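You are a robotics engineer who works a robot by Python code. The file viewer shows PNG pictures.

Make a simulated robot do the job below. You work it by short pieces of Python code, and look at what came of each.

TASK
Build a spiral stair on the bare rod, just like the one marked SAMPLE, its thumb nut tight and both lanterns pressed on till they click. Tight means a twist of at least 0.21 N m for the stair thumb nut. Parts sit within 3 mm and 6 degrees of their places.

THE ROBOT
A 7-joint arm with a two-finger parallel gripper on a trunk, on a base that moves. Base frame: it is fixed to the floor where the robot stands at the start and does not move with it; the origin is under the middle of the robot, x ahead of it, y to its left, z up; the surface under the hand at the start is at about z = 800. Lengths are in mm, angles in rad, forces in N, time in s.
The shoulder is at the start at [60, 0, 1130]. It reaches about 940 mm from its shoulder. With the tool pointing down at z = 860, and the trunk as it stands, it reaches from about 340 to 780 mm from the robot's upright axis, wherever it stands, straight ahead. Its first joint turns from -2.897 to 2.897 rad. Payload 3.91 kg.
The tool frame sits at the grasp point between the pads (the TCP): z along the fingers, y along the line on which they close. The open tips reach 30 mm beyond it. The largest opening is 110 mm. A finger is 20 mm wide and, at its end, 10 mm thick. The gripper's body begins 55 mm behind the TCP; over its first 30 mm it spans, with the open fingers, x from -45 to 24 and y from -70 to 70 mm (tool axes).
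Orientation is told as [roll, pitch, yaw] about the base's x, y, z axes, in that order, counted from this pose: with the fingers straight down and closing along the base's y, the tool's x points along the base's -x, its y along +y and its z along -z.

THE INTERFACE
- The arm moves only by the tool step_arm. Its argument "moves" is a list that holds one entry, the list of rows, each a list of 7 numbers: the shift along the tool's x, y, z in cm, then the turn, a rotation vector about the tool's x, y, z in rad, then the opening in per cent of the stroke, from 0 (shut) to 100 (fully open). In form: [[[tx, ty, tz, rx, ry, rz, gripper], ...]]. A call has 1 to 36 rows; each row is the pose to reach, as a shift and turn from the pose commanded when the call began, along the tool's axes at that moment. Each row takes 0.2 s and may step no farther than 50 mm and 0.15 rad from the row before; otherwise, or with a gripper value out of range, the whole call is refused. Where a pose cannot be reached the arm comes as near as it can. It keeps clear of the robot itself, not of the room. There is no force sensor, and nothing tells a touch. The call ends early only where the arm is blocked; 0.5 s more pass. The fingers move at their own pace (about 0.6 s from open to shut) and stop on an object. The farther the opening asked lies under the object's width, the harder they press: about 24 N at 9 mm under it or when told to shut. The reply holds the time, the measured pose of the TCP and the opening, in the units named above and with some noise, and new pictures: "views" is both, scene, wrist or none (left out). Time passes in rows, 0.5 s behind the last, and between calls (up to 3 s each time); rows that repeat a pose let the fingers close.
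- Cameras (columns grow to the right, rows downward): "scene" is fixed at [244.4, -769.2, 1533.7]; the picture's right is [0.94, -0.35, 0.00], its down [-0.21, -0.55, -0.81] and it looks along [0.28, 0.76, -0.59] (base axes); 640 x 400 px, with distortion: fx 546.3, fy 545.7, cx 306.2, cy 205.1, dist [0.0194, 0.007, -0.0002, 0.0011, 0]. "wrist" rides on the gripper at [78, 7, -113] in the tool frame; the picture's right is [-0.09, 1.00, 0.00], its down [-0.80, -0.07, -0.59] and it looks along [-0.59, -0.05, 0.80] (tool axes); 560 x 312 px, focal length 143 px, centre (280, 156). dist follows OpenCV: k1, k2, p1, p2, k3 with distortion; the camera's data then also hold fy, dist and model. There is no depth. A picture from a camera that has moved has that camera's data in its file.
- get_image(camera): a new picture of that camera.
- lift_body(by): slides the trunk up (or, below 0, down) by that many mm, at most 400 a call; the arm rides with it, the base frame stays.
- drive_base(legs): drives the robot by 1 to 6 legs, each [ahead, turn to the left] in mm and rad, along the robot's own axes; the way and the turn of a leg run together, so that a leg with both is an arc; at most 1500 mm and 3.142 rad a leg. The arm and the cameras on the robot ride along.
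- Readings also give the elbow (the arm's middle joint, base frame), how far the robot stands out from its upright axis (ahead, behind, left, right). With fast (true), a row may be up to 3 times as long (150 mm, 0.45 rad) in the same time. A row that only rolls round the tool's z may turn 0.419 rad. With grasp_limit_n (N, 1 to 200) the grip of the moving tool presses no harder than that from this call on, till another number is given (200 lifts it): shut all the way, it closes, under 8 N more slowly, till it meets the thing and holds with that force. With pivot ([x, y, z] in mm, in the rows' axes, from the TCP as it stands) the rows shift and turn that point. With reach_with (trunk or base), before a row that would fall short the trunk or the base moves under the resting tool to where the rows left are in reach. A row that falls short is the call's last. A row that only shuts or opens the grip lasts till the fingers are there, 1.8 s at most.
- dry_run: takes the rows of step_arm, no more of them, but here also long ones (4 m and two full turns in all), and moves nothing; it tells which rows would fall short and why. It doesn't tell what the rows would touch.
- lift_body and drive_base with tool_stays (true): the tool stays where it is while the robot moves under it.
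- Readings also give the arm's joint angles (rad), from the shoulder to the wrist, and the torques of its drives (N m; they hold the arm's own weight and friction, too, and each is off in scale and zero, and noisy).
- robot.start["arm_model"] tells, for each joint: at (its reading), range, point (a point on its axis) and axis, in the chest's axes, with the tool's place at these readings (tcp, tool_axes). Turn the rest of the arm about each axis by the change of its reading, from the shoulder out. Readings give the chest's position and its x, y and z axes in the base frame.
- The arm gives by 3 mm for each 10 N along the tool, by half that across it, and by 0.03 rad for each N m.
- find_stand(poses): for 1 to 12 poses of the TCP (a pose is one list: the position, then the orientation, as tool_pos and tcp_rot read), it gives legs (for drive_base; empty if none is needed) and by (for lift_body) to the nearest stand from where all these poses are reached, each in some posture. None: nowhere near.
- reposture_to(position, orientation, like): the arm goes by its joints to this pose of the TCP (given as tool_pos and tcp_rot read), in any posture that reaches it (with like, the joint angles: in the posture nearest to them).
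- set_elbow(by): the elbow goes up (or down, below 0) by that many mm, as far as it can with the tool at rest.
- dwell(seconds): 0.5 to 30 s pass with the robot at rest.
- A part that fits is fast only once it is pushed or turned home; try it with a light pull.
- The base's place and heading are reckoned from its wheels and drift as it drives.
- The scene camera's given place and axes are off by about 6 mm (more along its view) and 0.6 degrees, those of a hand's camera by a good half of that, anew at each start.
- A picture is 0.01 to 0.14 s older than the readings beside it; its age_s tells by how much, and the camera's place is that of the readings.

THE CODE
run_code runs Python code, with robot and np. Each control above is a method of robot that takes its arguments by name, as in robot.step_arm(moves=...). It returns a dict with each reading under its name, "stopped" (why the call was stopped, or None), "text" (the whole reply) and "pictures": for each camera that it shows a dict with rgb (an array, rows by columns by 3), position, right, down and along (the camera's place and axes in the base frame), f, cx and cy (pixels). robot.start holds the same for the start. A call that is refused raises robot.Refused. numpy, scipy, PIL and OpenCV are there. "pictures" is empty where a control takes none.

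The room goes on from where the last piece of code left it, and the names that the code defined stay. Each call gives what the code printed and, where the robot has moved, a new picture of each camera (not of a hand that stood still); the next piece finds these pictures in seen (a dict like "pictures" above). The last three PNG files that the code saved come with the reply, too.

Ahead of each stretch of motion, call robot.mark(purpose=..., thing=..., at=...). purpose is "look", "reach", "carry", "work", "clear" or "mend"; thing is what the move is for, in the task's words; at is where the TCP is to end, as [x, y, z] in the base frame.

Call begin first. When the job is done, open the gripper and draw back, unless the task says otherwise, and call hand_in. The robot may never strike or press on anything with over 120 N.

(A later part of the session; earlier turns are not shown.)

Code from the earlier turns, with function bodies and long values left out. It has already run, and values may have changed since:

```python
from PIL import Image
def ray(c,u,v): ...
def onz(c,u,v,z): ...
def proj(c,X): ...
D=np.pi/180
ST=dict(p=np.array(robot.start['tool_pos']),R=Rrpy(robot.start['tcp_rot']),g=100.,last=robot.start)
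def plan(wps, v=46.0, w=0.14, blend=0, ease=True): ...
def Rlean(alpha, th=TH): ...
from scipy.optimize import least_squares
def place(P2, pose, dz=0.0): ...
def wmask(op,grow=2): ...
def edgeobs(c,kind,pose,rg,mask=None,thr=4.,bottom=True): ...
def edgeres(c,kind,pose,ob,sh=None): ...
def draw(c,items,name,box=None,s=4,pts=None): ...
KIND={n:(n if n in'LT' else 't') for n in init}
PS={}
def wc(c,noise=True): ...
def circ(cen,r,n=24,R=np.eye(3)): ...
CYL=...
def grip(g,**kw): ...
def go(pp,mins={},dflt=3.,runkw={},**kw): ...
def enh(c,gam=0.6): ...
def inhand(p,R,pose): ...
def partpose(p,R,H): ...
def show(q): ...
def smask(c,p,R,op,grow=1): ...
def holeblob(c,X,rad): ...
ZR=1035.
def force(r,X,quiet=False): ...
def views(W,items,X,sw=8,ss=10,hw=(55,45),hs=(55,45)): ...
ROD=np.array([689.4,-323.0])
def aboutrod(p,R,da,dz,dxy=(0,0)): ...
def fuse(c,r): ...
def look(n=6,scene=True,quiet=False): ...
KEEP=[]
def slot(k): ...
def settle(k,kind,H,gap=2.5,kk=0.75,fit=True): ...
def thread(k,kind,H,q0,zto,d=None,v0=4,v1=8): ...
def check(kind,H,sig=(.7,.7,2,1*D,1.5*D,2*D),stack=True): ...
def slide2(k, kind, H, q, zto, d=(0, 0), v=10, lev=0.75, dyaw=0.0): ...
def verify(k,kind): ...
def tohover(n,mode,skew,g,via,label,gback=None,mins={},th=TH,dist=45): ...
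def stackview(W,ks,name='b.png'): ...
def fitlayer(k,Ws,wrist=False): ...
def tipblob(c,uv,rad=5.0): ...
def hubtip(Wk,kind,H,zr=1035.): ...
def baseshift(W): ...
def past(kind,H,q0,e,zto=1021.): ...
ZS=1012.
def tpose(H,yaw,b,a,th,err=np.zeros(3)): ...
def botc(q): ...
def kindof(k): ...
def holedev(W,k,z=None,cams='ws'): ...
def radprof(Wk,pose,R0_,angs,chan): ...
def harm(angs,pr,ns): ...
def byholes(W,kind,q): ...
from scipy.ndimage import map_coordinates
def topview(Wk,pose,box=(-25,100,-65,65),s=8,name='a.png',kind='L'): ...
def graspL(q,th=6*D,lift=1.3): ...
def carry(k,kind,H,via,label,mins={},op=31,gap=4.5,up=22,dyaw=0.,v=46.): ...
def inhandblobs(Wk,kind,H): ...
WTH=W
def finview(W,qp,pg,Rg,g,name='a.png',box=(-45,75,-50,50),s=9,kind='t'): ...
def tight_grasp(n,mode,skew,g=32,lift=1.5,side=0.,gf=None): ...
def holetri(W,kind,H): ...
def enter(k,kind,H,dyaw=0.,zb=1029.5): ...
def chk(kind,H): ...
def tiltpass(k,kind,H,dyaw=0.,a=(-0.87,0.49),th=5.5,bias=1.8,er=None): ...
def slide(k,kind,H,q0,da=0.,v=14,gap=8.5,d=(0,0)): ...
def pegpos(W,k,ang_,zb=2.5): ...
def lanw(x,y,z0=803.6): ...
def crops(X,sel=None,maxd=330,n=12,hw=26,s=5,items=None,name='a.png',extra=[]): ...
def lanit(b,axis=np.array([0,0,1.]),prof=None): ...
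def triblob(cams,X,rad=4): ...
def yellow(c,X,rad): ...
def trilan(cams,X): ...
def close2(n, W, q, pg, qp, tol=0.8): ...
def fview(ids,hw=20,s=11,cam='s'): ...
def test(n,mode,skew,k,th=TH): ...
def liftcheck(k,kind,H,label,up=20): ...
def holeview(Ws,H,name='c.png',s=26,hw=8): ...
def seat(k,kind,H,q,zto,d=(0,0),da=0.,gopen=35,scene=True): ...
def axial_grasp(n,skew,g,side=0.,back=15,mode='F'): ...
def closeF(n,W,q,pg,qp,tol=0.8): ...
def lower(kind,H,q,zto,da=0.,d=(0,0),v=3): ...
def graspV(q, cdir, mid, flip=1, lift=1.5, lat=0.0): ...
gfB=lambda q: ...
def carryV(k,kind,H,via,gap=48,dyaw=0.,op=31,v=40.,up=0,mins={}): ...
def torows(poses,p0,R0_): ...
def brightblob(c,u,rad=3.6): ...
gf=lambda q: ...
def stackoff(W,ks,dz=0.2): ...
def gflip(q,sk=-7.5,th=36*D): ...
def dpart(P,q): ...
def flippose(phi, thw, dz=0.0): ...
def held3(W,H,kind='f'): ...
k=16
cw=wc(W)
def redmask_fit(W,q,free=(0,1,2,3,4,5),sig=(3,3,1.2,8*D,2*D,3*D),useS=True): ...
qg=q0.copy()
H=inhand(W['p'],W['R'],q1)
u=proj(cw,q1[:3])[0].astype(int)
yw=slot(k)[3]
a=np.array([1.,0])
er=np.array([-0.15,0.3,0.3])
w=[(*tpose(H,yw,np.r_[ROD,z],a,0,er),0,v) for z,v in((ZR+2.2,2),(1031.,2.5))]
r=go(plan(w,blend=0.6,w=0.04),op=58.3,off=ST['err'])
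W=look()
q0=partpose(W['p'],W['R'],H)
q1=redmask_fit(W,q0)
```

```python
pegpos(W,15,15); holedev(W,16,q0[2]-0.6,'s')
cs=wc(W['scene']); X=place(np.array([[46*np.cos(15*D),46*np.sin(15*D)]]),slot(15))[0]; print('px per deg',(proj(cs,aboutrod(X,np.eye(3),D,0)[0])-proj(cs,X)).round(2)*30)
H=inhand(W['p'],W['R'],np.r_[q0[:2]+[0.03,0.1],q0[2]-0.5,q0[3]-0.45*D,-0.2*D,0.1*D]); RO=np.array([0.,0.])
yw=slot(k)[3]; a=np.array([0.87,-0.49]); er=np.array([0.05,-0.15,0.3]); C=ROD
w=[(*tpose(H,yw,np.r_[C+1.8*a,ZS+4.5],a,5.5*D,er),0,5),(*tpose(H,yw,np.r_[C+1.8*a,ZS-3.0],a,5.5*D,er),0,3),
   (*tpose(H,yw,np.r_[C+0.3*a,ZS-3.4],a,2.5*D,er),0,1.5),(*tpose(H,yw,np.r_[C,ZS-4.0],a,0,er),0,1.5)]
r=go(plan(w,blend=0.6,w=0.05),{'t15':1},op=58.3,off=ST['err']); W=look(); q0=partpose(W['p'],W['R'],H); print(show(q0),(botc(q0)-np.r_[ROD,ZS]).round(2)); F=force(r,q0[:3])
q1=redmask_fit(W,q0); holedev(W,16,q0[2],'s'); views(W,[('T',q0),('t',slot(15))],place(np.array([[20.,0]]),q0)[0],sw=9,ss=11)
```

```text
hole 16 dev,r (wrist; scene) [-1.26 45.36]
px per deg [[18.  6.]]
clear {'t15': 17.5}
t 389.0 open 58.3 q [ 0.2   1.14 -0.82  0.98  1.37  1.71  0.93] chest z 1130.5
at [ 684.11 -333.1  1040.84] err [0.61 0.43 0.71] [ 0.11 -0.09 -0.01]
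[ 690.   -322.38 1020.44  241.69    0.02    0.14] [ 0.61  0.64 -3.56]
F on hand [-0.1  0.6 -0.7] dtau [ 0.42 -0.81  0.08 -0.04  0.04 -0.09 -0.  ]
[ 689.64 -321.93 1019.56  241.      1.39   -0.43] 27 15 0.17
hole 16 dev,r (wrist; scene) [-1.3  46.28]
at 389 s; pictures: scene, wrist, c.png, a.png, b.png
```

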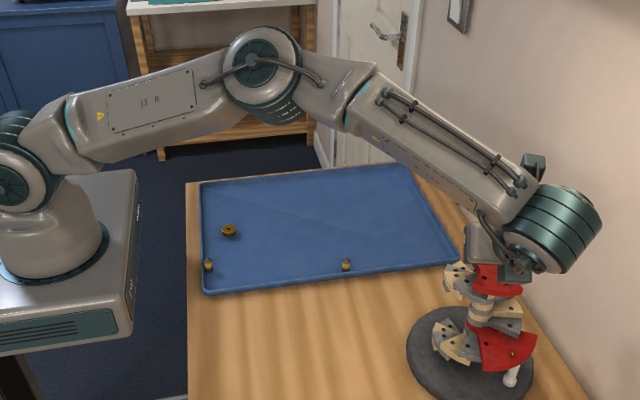

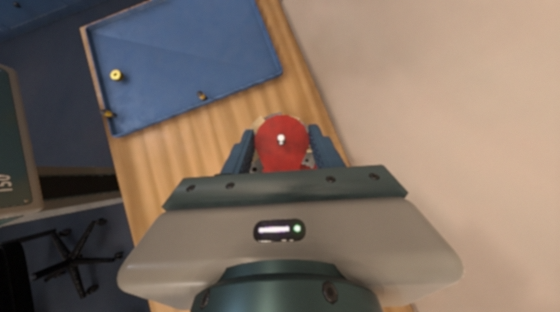

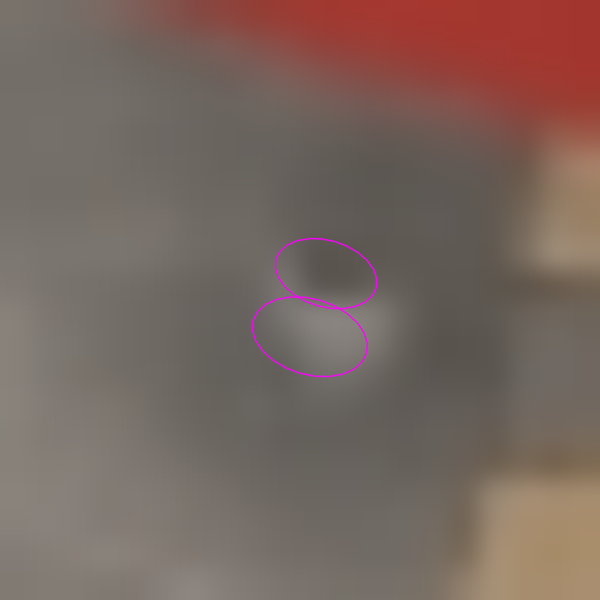

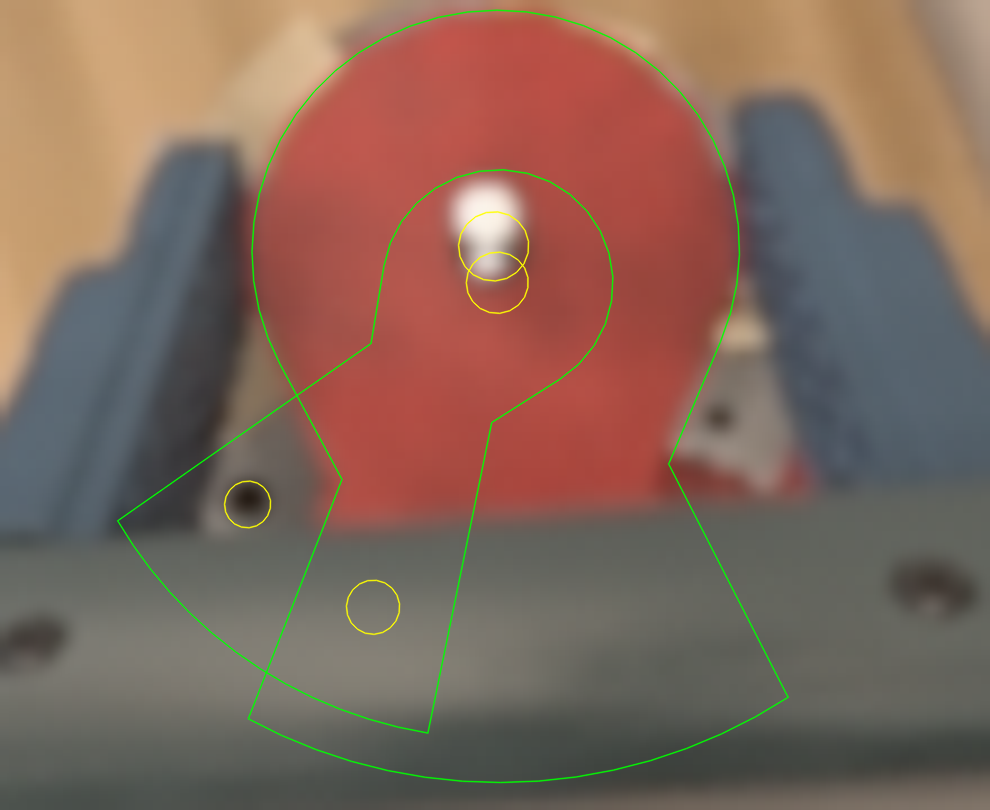

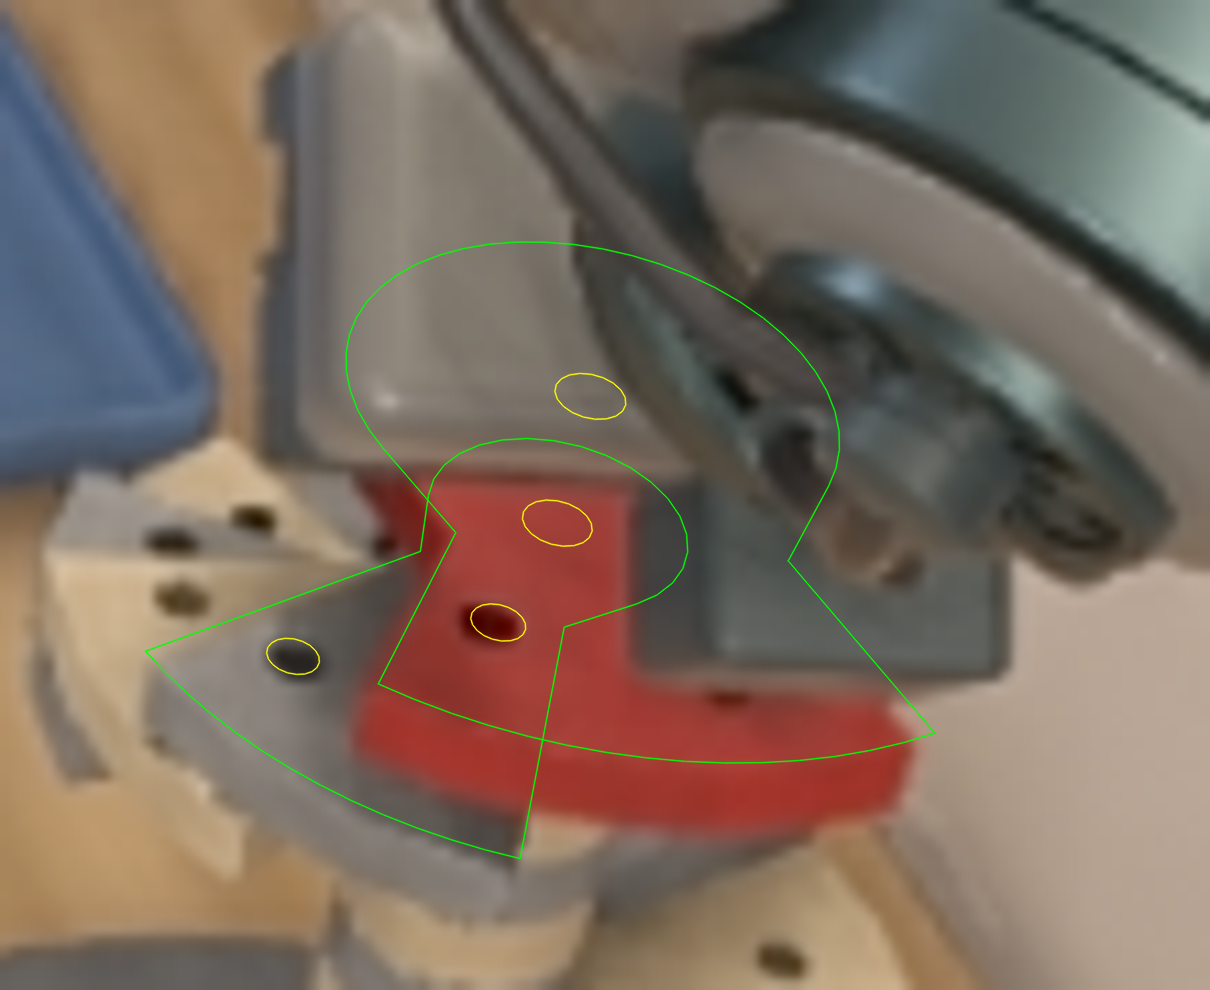

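```python
idx=[i for i,k_ in enumerate(KEEP) if np.hypot(*(k_['p'][:2]-[617,-11]))<40 and i>len(KEEP)-14]; print(idx)
Wm=dict(KEEP[idx[0]]); Wm['scene']=dict(KEEP[idx[0]]['scene']); Wm['scene']['rgb']=np.mean([KEEP[i]['scene']['rgb'] for i in idx],0)
pegpos(Wm,15,15); holedev(Wm,15,slot(15)[2]-0.3,'s')
```

```text
[180, 181, 182, 183]
hole 15 dev,r (wrist; scene) [ 0.65 46.02]
at 389 s; pictures: c.png
```

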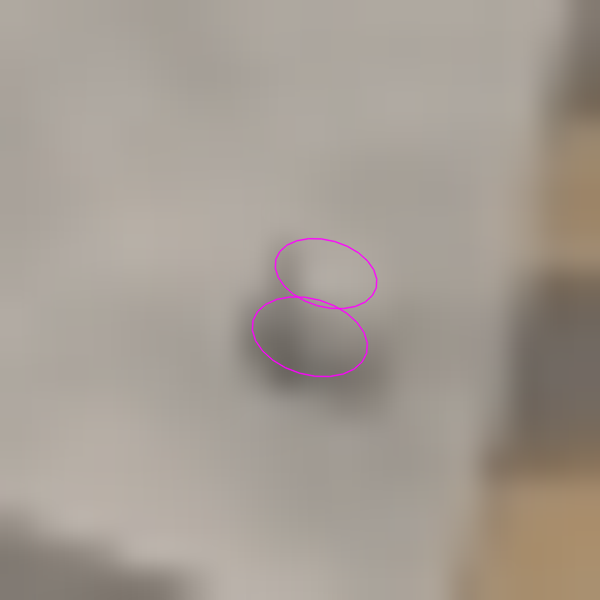

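```python
p1,R=aboutrod(ST['p'],ST['R'],1.7*D,-0.6,(-0.1,0)); p2,_=aboutrod(ST['p'],ST['R'],1.7*D,slot(k)[2]+3.6-q0[2],(-0.1,0))
r=go(plan([(p1,R,0,1.2),(p2,R,0,2.5)],blend=0.6,w=0.02),{'t15':1},op=58.3,off=ST['err']); W=look(); q0=partpose(W['p'],W['R'],H); print(show(q0),slot(k)[2]); F=force(r,q0[:3])
q1=redmask_fit(W,q0); holedev(W,16,q0[2],'s'); views(W,[('T',q0),('t',slot(15))],place(np.array([[20.,0]]),q0)[0],sw=9,ss=11)
```

```text
clear {'t15': 13.6, 't14': 18.5}
t 390.2 open 58.3 q [ 0.21  1.16 -0.81  0.95  1.36  1.72  0.92] chest z 1130.4
at [ 684.18 -332.6  1034.17] err [ 0.48  1.1  -0.41] [ 0.25 -0.07  0.07]
[ 689.73 -321.65 1013.8   243.47   -0.05    0.26] 1011.3
F on hand [-0.1 -0.1 -0.8] dtau [ 0.04 -0.61  0.3  -0.28  0.11  0.08 -0.03]
[ 689.42 -321.   1013.16  243.62    1.27   -1.25] 26 12 0.21
hole 16 dev,r (wrist; scene) [ 0.3  44.66]
at 390 s; pictures: scene, wrist, a.png, b.png
```

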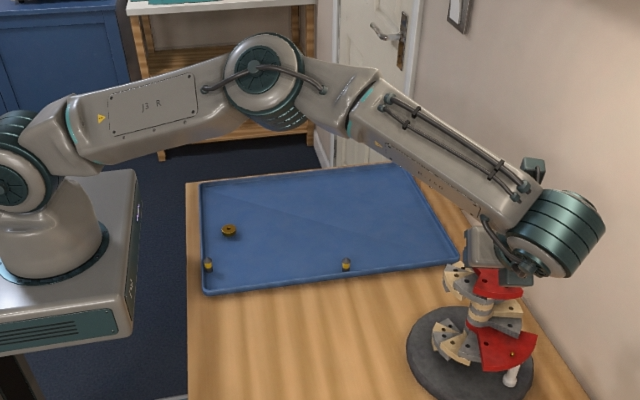

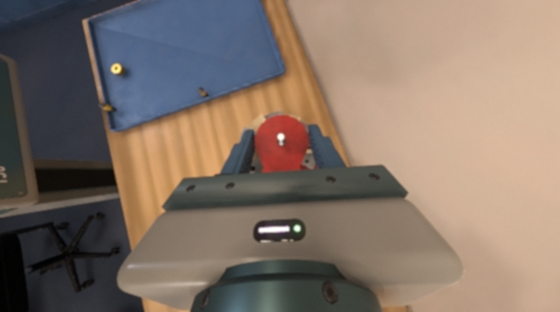

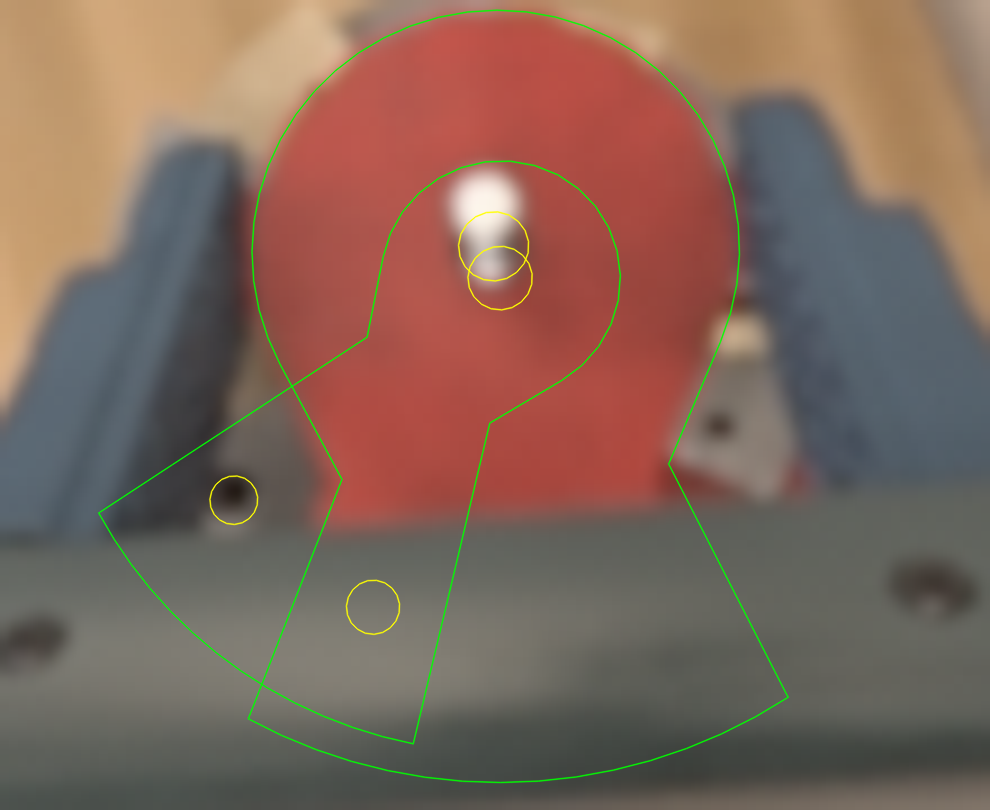

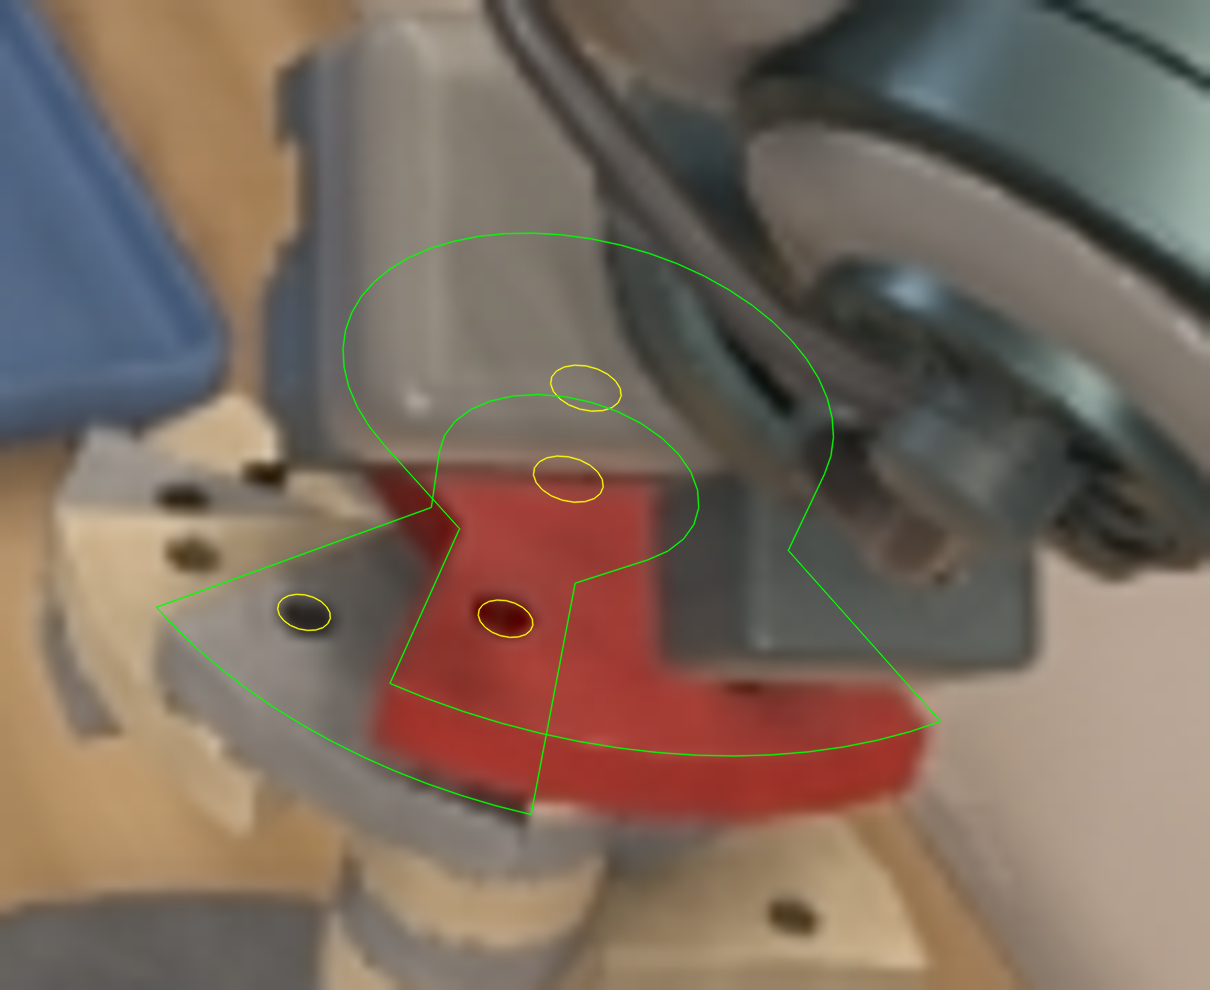

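```python
robot.mark(purpose='clear',thing='red top plate',at=list(map(float,ST['p']-45*ST['R'][:,2])))
r=grip(63); W=look(8); PS['tT']=slot(16); KIND['tT']='T'; holedev(W,16,slot(16)[2],'s')
views(W,[('T',slot(16)),('t',slot(15))],place(np.array([[20.,0]]),slot(16))[0],sw=9,ss=11)
X=np.r_[402.5,121.5,812]; crops(X,maxd=420,n=12,hw=20,s=10,name='c.png')
```

```text
t 390.8 open 69.1 q [ 0.21  1.16 -0.82  0.96  1.36  1.72  0.92] chest z 1130.5
at [ 683.3  -332.69 1034.09] err [-0.4   1.01 -0.5 ] [ 0.19 -0.03  0.05]
hole 16 dev,r (wrist; scene) [ 1.24 46.84]
[(130, 168), (119, 171), (81, 178), (128, 198), (28, 202), (118, 207), (60, 207), (80, 217), (27, 237), (59, 241), (71, 245), (70, 265)]
at 391 s; pictures: scene, wrist, a.png, b.png, c.png
```

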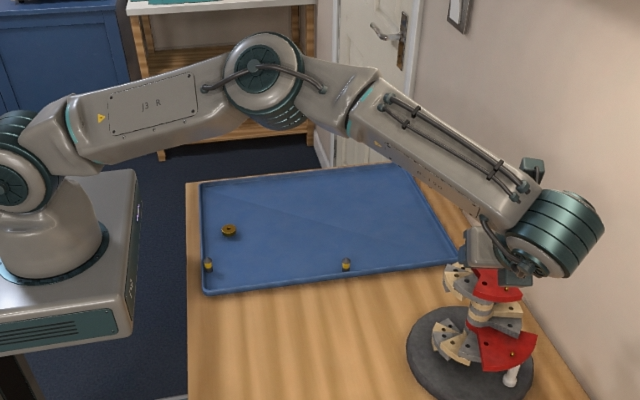

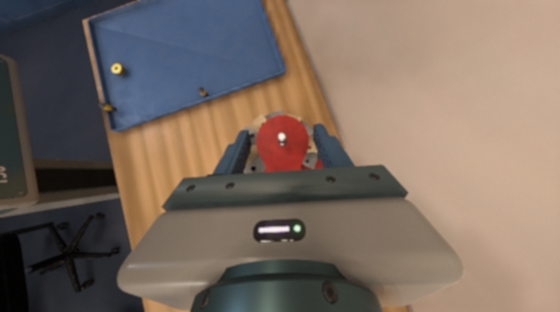

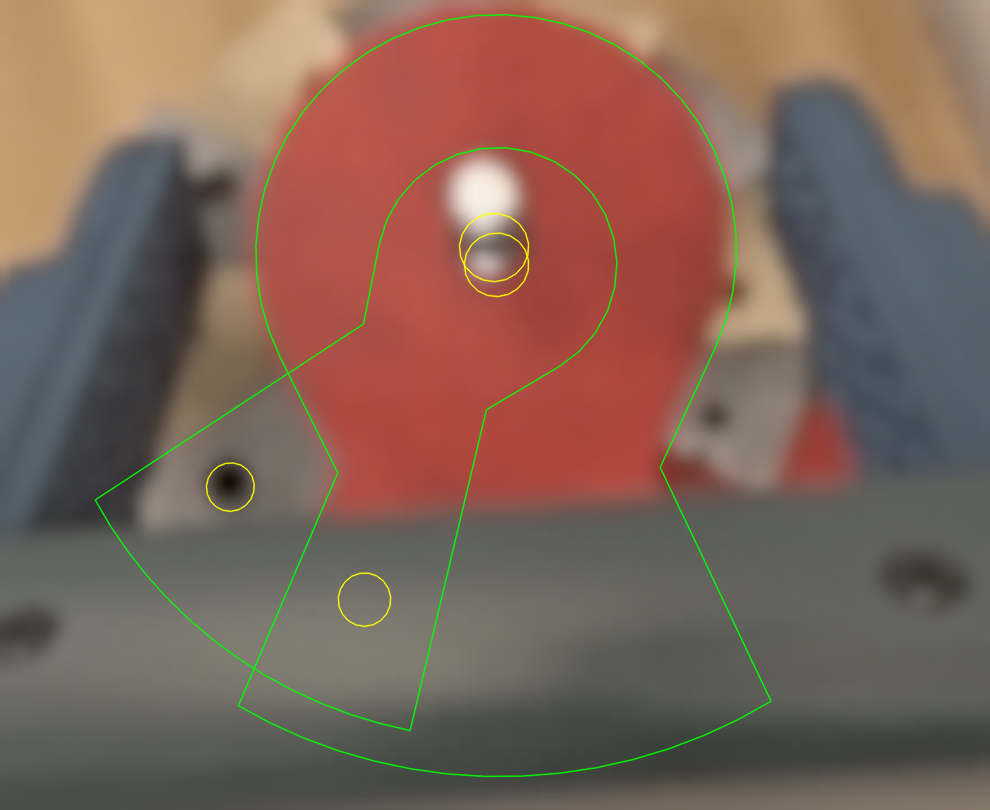

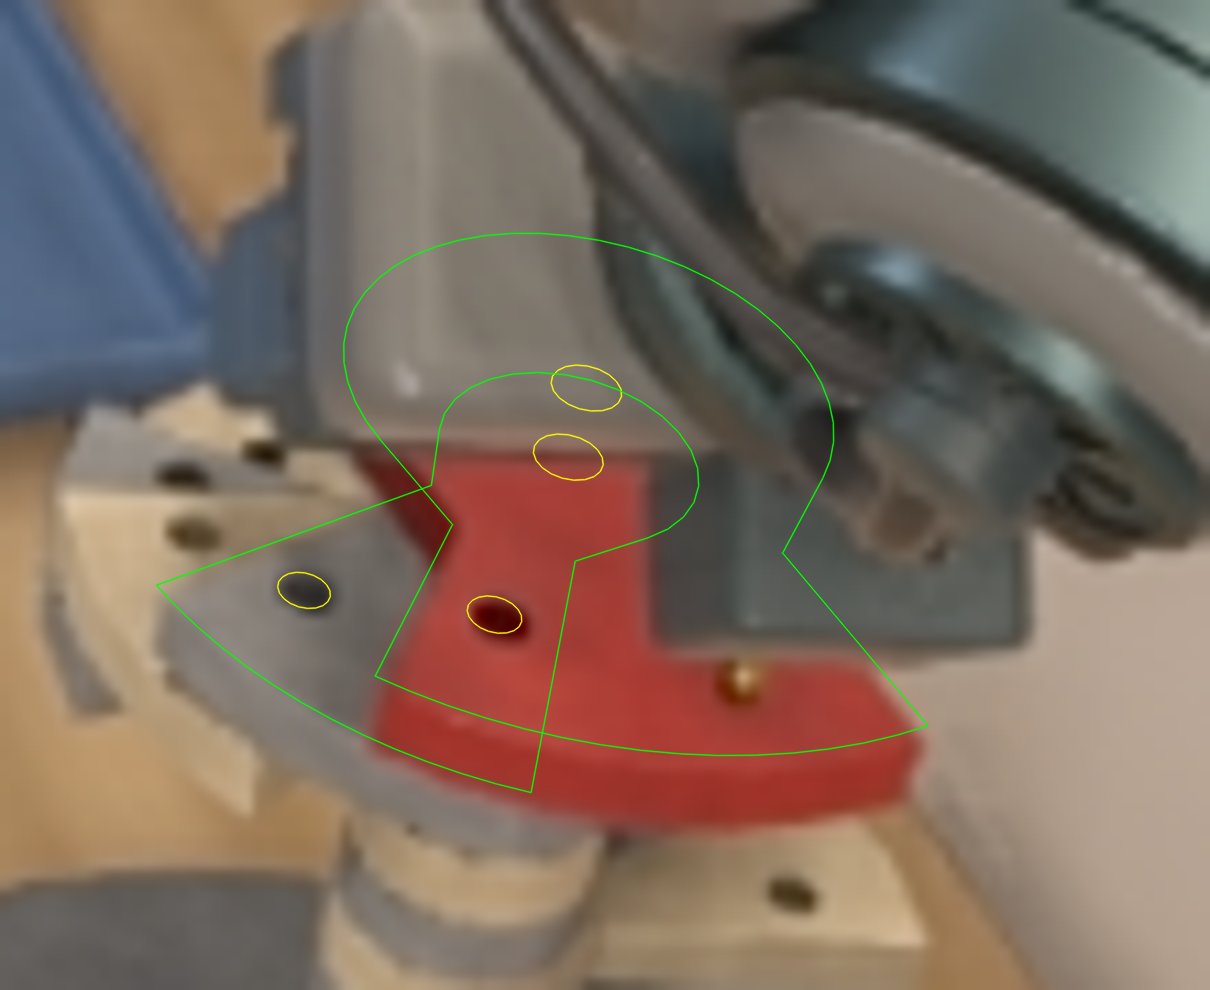

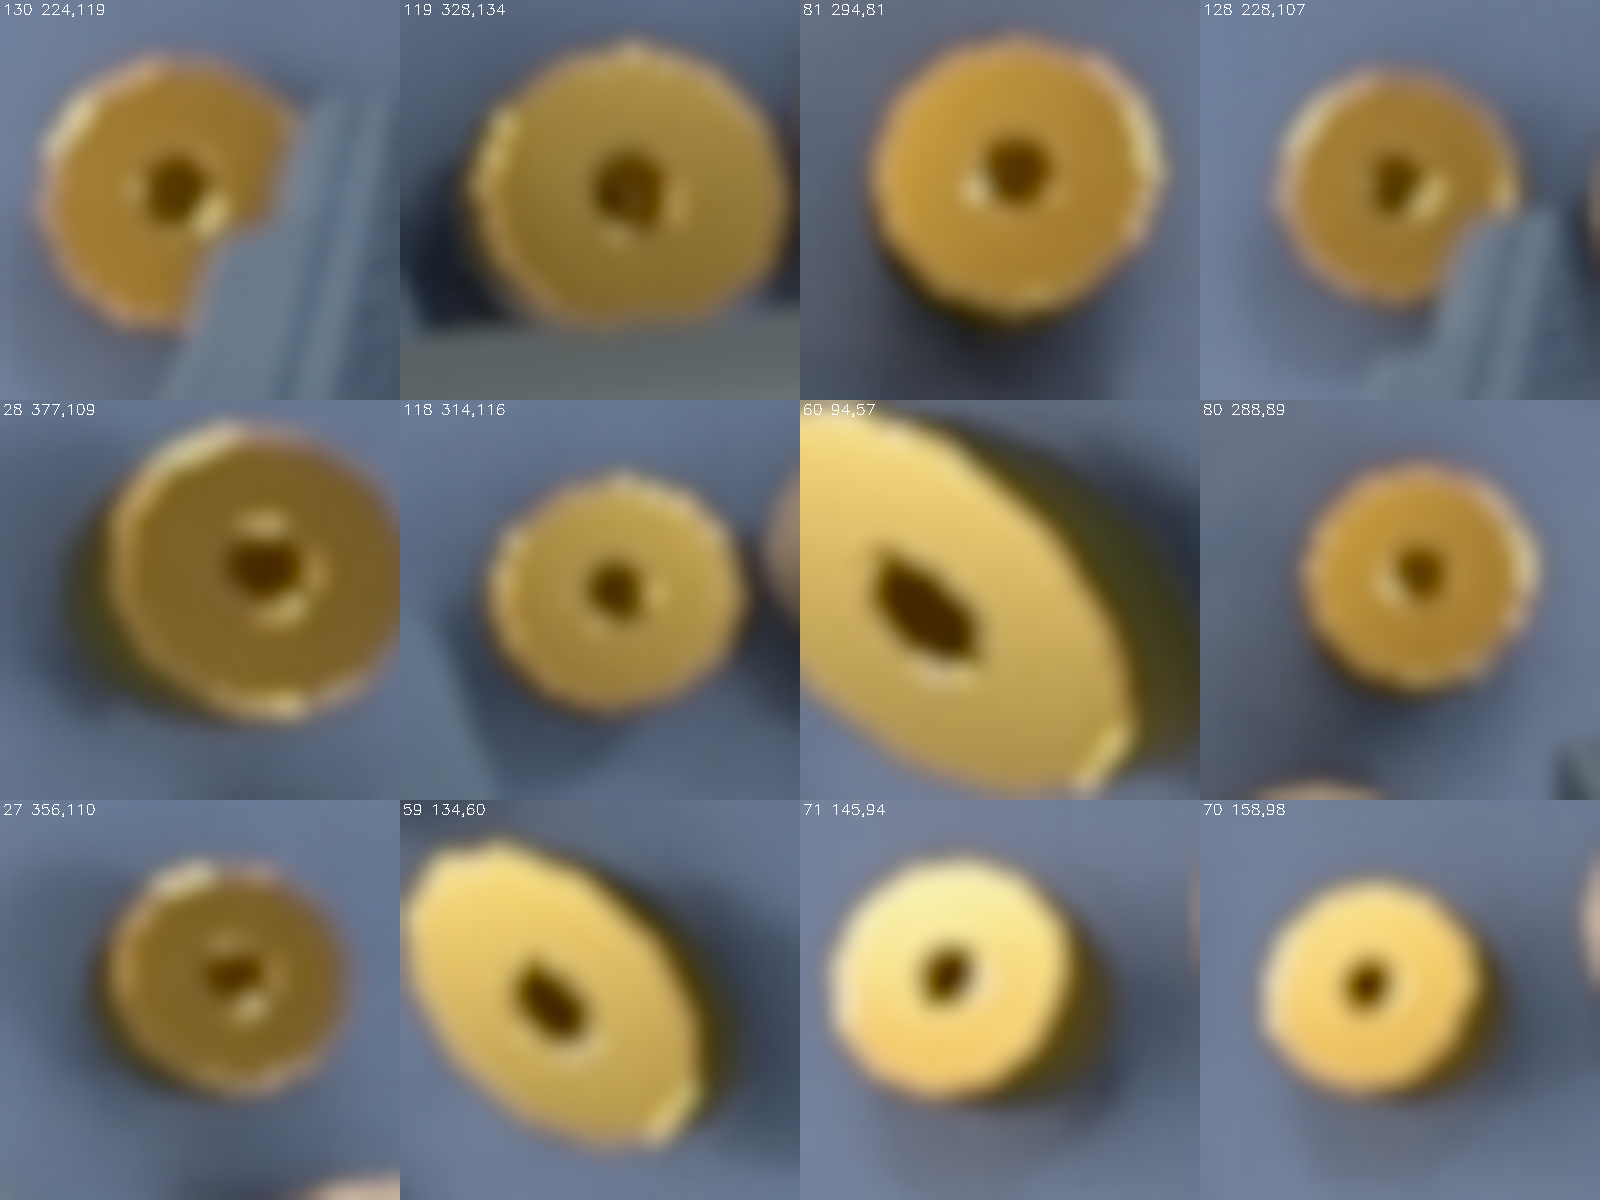

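```python
def nutprof(Wk,c0,z=817.6):
    c=wc(Wk); an=np.arange(0,360,3.); rr=np.arange(11,20,0.1); cen=np.array(c0,float); m=wmask(Wk['op'],2)
    ch=c['rgb'][...,0].astype(float)-c['rgb'][...,2]
    for it in range(3):
        R_=[]
        for a in an*D:
            uv=proj(c,np.c_[cen[0]+rr*np.cos(a),cen[1]+rr*np.sin(a),np.zeros(len(rr))+z]); v_=map_coordinates(ch,[uv[:,1]-.5,uv[:,0]-.5],order=3)
            if m[np.clip(uv[:,1].astype(int),0,311),np.clip(uv[:,0].astype(int),0,559)].any(): R_.append(np.nan); continue
            t=(v_[:12].mean()+v_[-8:].mean())/2; j=np.where(v_<t)[0]; j=j[0] if len(j) else 0
            R_.append(rr[j]-0.1*(t-v_[j])/(v_[j-1]-v_[j]) if j>0 else np.nan)
        R_=np.array(R_); ok=np.isfinite(R_); A=np.c_[np.ones(ok.sum()),np.cos(an[ok]*D),np.sin(an[ok]*D)]; x=np.linalg.lstsq(A,R_[ok],rcond=None)[0]; cen+=x[1:]
    res=R_[ok]-A@x; out={}
    for n_ in(8,10,12,14,16,18,20,24):
        z_=2*np.mean(res*np.exp(1j*n_*an[ok]*D)); out[n_]=(round(abs(z_),2),round(np.angle(z_)/D/n_%(360/n_),1))
    print(cen.round(2),round(x[0],2),ok.sum(),out); return cen
for i in(81,119,120,118,80,28,128,129): print(i,end=' '); nutprof(KEEP[i],(402,121))
tiles=[]
for i in(168,169,170,171):
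    c=wc(KEEP[i]); u=proj(c,np.r_[403,121,811])[0].astype(int); u[0]=max(u[0],28)
    draw(enh(c,0.6),[circ(np.r_[403,121,817.6],15.2),circ(np.r_[403,121,803.6],7)],'a.png',(u[0]-28,u[1]-20,u[0]+28,u[1]+20),8); tiles.append(np.array(Image.open('a.png')))
Image.fromarray(np.vstack([np.hstack(tiles[:2]),np.hstack(tiles[2:])])).save('a.png')
c=wc(WTH); u=proj(c,np.r_[ROD,1022])[0].astype(int); print(np.linalg.norm(c['position']-np.r_[ROD,1022]),c['position']); draw(enh(c,0.8),[circ(np.r_[ROD,z],3) for z in(1035,1012)],'b.png',(u[0]-30,u[1]-30,u[0]+30,u[1]+30),14)
```

```text
81 [402.38 120.34] 15.3 120 {8: (np.float64(0.03), np.float64(31.4)), 10: (np.float64(0.02), np.float64(34.3)), 12: (np.float64(0.08), np.float64(20.3)), 14: (np.float64(0.01), np.float64(0.1)), 16: (np.float64(0.0), np.float64(12.7)), 18: (np.float64(0.01), np.float64(13.3)), 20: (np.float64(0.01), np.float64(7.0)), 24: (np.float64(0.0), np.float64(8.7))}
119 [402.64 120.95] 15.78 67 {8: (np.float64(0.08), np.float64(28.0)), 10: (np.float64(0.05), np.float64(9.1)), 12: (np.float64(0.13), np.float64(18.6)), 14: (np.float64(0.01), np.float64(25.2)), 16: (np.float64(0.03), np.float64(7.8)), 18: (np.float64(0.02), np.float64(14.2)), 20: (np.float64(0.02), np.float64(6.7)), 24: (np.float64(0.02), np.float64(2.7))}
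120 [402.61 121.08] 15.71 74 {8: (np.float64(0.09), np.float64(26.6)), 10: (np.float64(0.07), np.float64(9.0)), 12: (np.float64(0.11), np.float64(19.8)), 14: (np.float64(0.01), np.float64(7.2)), 16: (np.float64(0.02), np.float64(5.8)), 18: (np.float64(0.02), np.float64(14.0)), 20: (np.float64(0.02), np.float64(6.6)), 24: (np.float64(0.0), np.float64(4.9))}
118 [401.73 121.69] 15.29 97 {8: (np.float64(0.13), np.float64(23.0)), 10: (np.float64(0.01), np.float64(24.2)), 12: (np.float64(0.05), np.float64(18.8)), 14: (np.float64(0.03), np.float64(21.2)), 16: (np.float64(0.01), np.float64(3.6)), 18: (np.float64(0.04), np.float64(11.5)), 20: (np.float64(0.02), np.float64(2.4)), 24: (np.float64(0.02), np.float64(13.6))}
80 [402.38 120.03] 15.41 120 {8: (np.float64(0.03), np.float64(29.3)), 10: (np.float64(0.04), np.float64(35.1)), 12: (np.float64(0.04), np.float64(20.4)), 14: (np.float64(0.0), np.float64(10.2)), 16: (np.float64(0.01), np.float64(16.6)), 18: (np.float64(0.0), np.float64(18.1)), 20: (np.float64(0.0), np.float64(14.8)), 24: (np.float64(0.0), np.float64(6.2))}
28 [401.69 120.39] 15.55 120 {8: (np.float64(0.04), np.float64(31.7)), 10: (np.float64(0.03), np.float64(32.5)), 12: (np.float64(0.08), np.float64(20.0)), 14: (np.float64(0.01), np.float64(4.8)), 16: (np.float64(0.01), np.float64(12.5)), 18: (np.float64(0.01), np.float64(0.0)), 20: (np.float64(0.01), np.float64(7.2)), 24: (np.float64(0.0), np.float64(9.6))}
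128 [401.97 121.29] 15.08 85 {8: (np.float64(0.07), np.float64(14.1)), 10: (np.float64(0.09), np.float64(30.3)), 12: (np.float64(0.05), np.float64(15.5)), 14: (np.float64(0.03), np.float64(24.1)), 16: (np.float64(0.03), np.float64(10.7)), 18: (np.float64(0.03), np.float64(19.5)), 20: (np.float64(0.02), np.float64(8.7)), 24: (np.float64(0.02), np.float64(8.1))}
129 [402.16 119.98] 14.83 72 {8: (np.float64(0.06), np.float64(21.9)), 10: (np.float64(0.09), np.float64(30.0)), 12: (np.float64(0.09), np.float64(16.6)), 14: (np.float64(0.02), np.float64(6.9)), 16: (np.float64(0.03), np.float64(1.6)), 18: (np.float64(0.02), np.float64(19.2)), 20: (np.float64(0.01), np.float64(7.0)), 24: (np.float64(0.02), np.float64(13.9))}
57.68121879979035 [ 744.59994026 -321.661147   1038.68223818]
at 391 s; pictures: a.png, b.png
```

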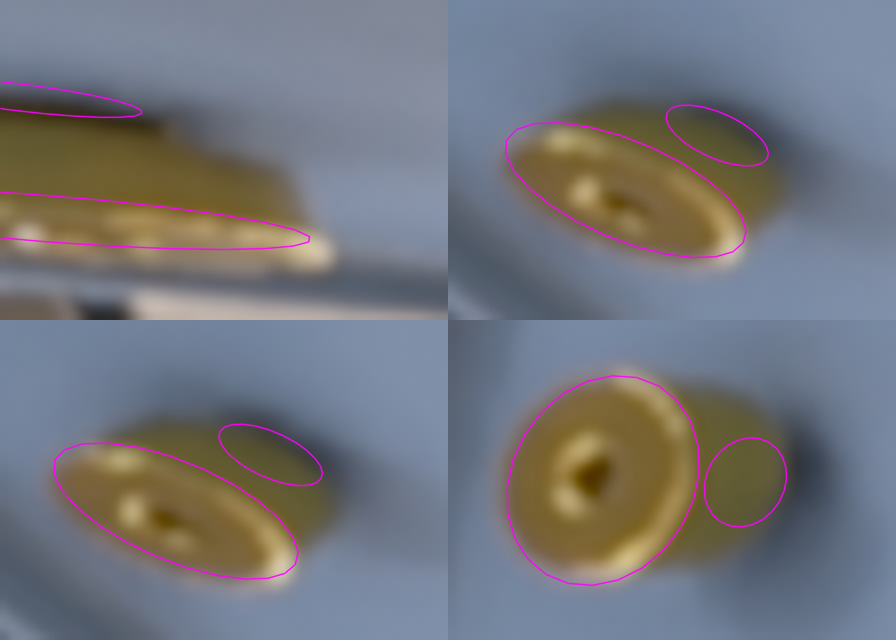

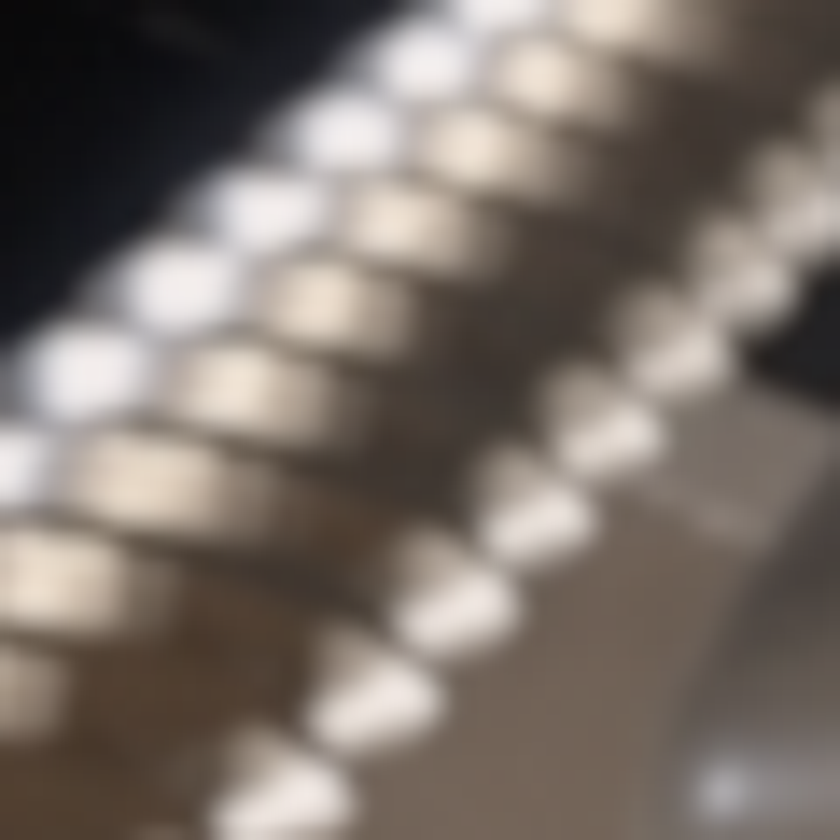

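```python
c=wc(WTH); u=proj(c,np.r_[ROD,1022])[0].astype(int)
def axz(uv,rad=3.0):
    d=ray(c,*uv); d=d/np.linalg.norm(d); o=c['position']; t=((ROD-o[:2])@d[:2])/(d[:2]@d[:2]); P=o+t*d; return P[2],np.cross(d[:2]/np.linalg.norm(d[:2]),P[:2]-ROD)
for row in ([(545,75),(470,150),(395,222),(320,300),(235,385),(140,480),(40,580)],[(420,65),(347,135),(267,208),(180,290),(85,378)],[(745,290),(680,360),(610,435),(537,520),(462,610),(378,705),(288,805)]):
    zz=[axz((u[0]-30+x/14,u[1]-30+y/14))[0] for x,y in row]; print(np.round(zz,2),np.diff(zz).round(2))
# upright view of the thread
o=c['position']; f_=np.r_[ROD-o[:2],0]; f_/=np.linalg.norm(f_); rt=np.cross(f_,[0,0,1.])
S,Z=np.meshgrid(np.arange(-9,9,1/30),np.arange(1039,1006,-1/30)); P=np.r_[ROD,0]-2*f_+S.ravel()[:,None]*rt+Z.ravel()[:,None]*[0,0,1]; uv=proj(c,P)
im=np.stack([map_coordinates(c['rgb'][...,i],[uv[:,1]-.5,uv[:,0]-.5],order=3) for i in range(3)],1).reshape(*S.shape,3); Image.fromarray(np.clip(255*(im.clip(0)/255)**0.75,0,255).astype(np.uint8)).save('a.png')
```

```text
[1016.97 1018.35 1019.61 1020.87 1022.17 1023.52 1024.85] [1.38 1.26 1.26 1.3  1.36 1.33]
[1017.55 1018.8  1020.05 1021.35 1022.66] [1.25 1.25 1.3  1.31]
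[1018.86 1020.09 1021.33 1022.63 1023.91 1025.19 1026.46] [1.23 1.24 1.3  1.28 1.28 1.26]
at 391 s; pictures: a.png
```

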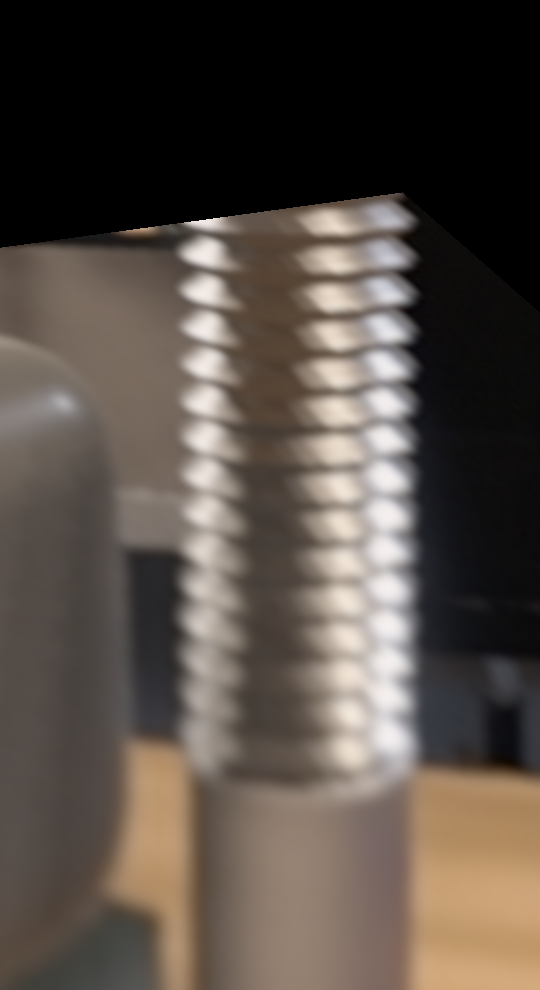

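```python
NUT=np.array([403.5,120.8,818.5]); CYL['nut']=(NUT[0],NUT[1],15.3,818.7); CYL['pinT']=(*place(np.array([[52*np.cos(12*D),52*np.sin(12*D)]]),slot(16))[0][:2],3,1021)
Rn=Rlean(4.5,0); pg=np.r_[NUT[:2],835.3]
pb=ST['p']-45*ST['R'][:,2]
pp=plan([(pb,ST['R'],63,22),(np.array([600,-330,1092.]),Rlean(-108,30*D),55),(np.array([500,-110,1010.]),Rlean(-55,8*D),42),(np.array([412,105,895.]),Rlean(0,0),38),(pg+[0,0,26],Rn,38,20)],blend=2)
robot.mark(purpose='reach',thing='thumb nut',at=list(map(float,pg)))
r=go(pp,{'tT':1.5,'rod':12,'pinT':3},off=ST['err']); W=look(8); cen=nutprof(W,NUT[:2],818.3)
cw=wc(W); print(onz(cw,*holeblob(cw,np.r_[cen,818.3],5),818.3))
stackview(W,[14,15,16]); holedev(W,16,slot(16)[2]-0.5,'s')
u=proj(cw,np.r_[cen,815])[0].astype(int); draw(enh(cw,0.7),[circ(np.r_[cen,818.3],15.2),circ(np.r_[cen,809],15.2),circ(np.r_[cen,803.6],9)],'a.png',(u[0]-40,u[1]-28,u[0]+40,u[1]+28),13)
```

```text
clear {'tT': 3.8, 'nut': 13.0, 't15': 15.4, 't14': 19.4}
t 395.7 open 41.6 q [-0.96  0.69 -0.4   2.41  1.28  0.26 -0.88] chest z 1130.2
at [403.53 121.17 860.57] err [ 0.03  0.37 -0.73] [ 0.16 -0.25 -0.01]
[403.85 120.14] 15.17 102 {8: (np.float64(0.01), np.float64(14.4)), 10: (np.float64(0.01), np.float64(12.9)), 12: (np.float64(0.06), np.float64(21.5)), 14: (np.float64(0.02), np.float64(18.0)), 16: (np.float64(0.02), np.float64(1.8)), 18: (np.float64(0.02), np.float64(14.5)), 20: (np.float64(0.02), np.float64(4.3)), 24: (np.float64(0.01), np.float64(3.0))}
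[404.07917123 120.31553732 818.3       ]
scene: layer 16 dz -2.31 dyaw 0.81 0.35 63
hole 16 dev,r (wrist; scene) [ 1.18 46.36]
at 396 s; pictures: scene, wrist, b.png, a.png
```

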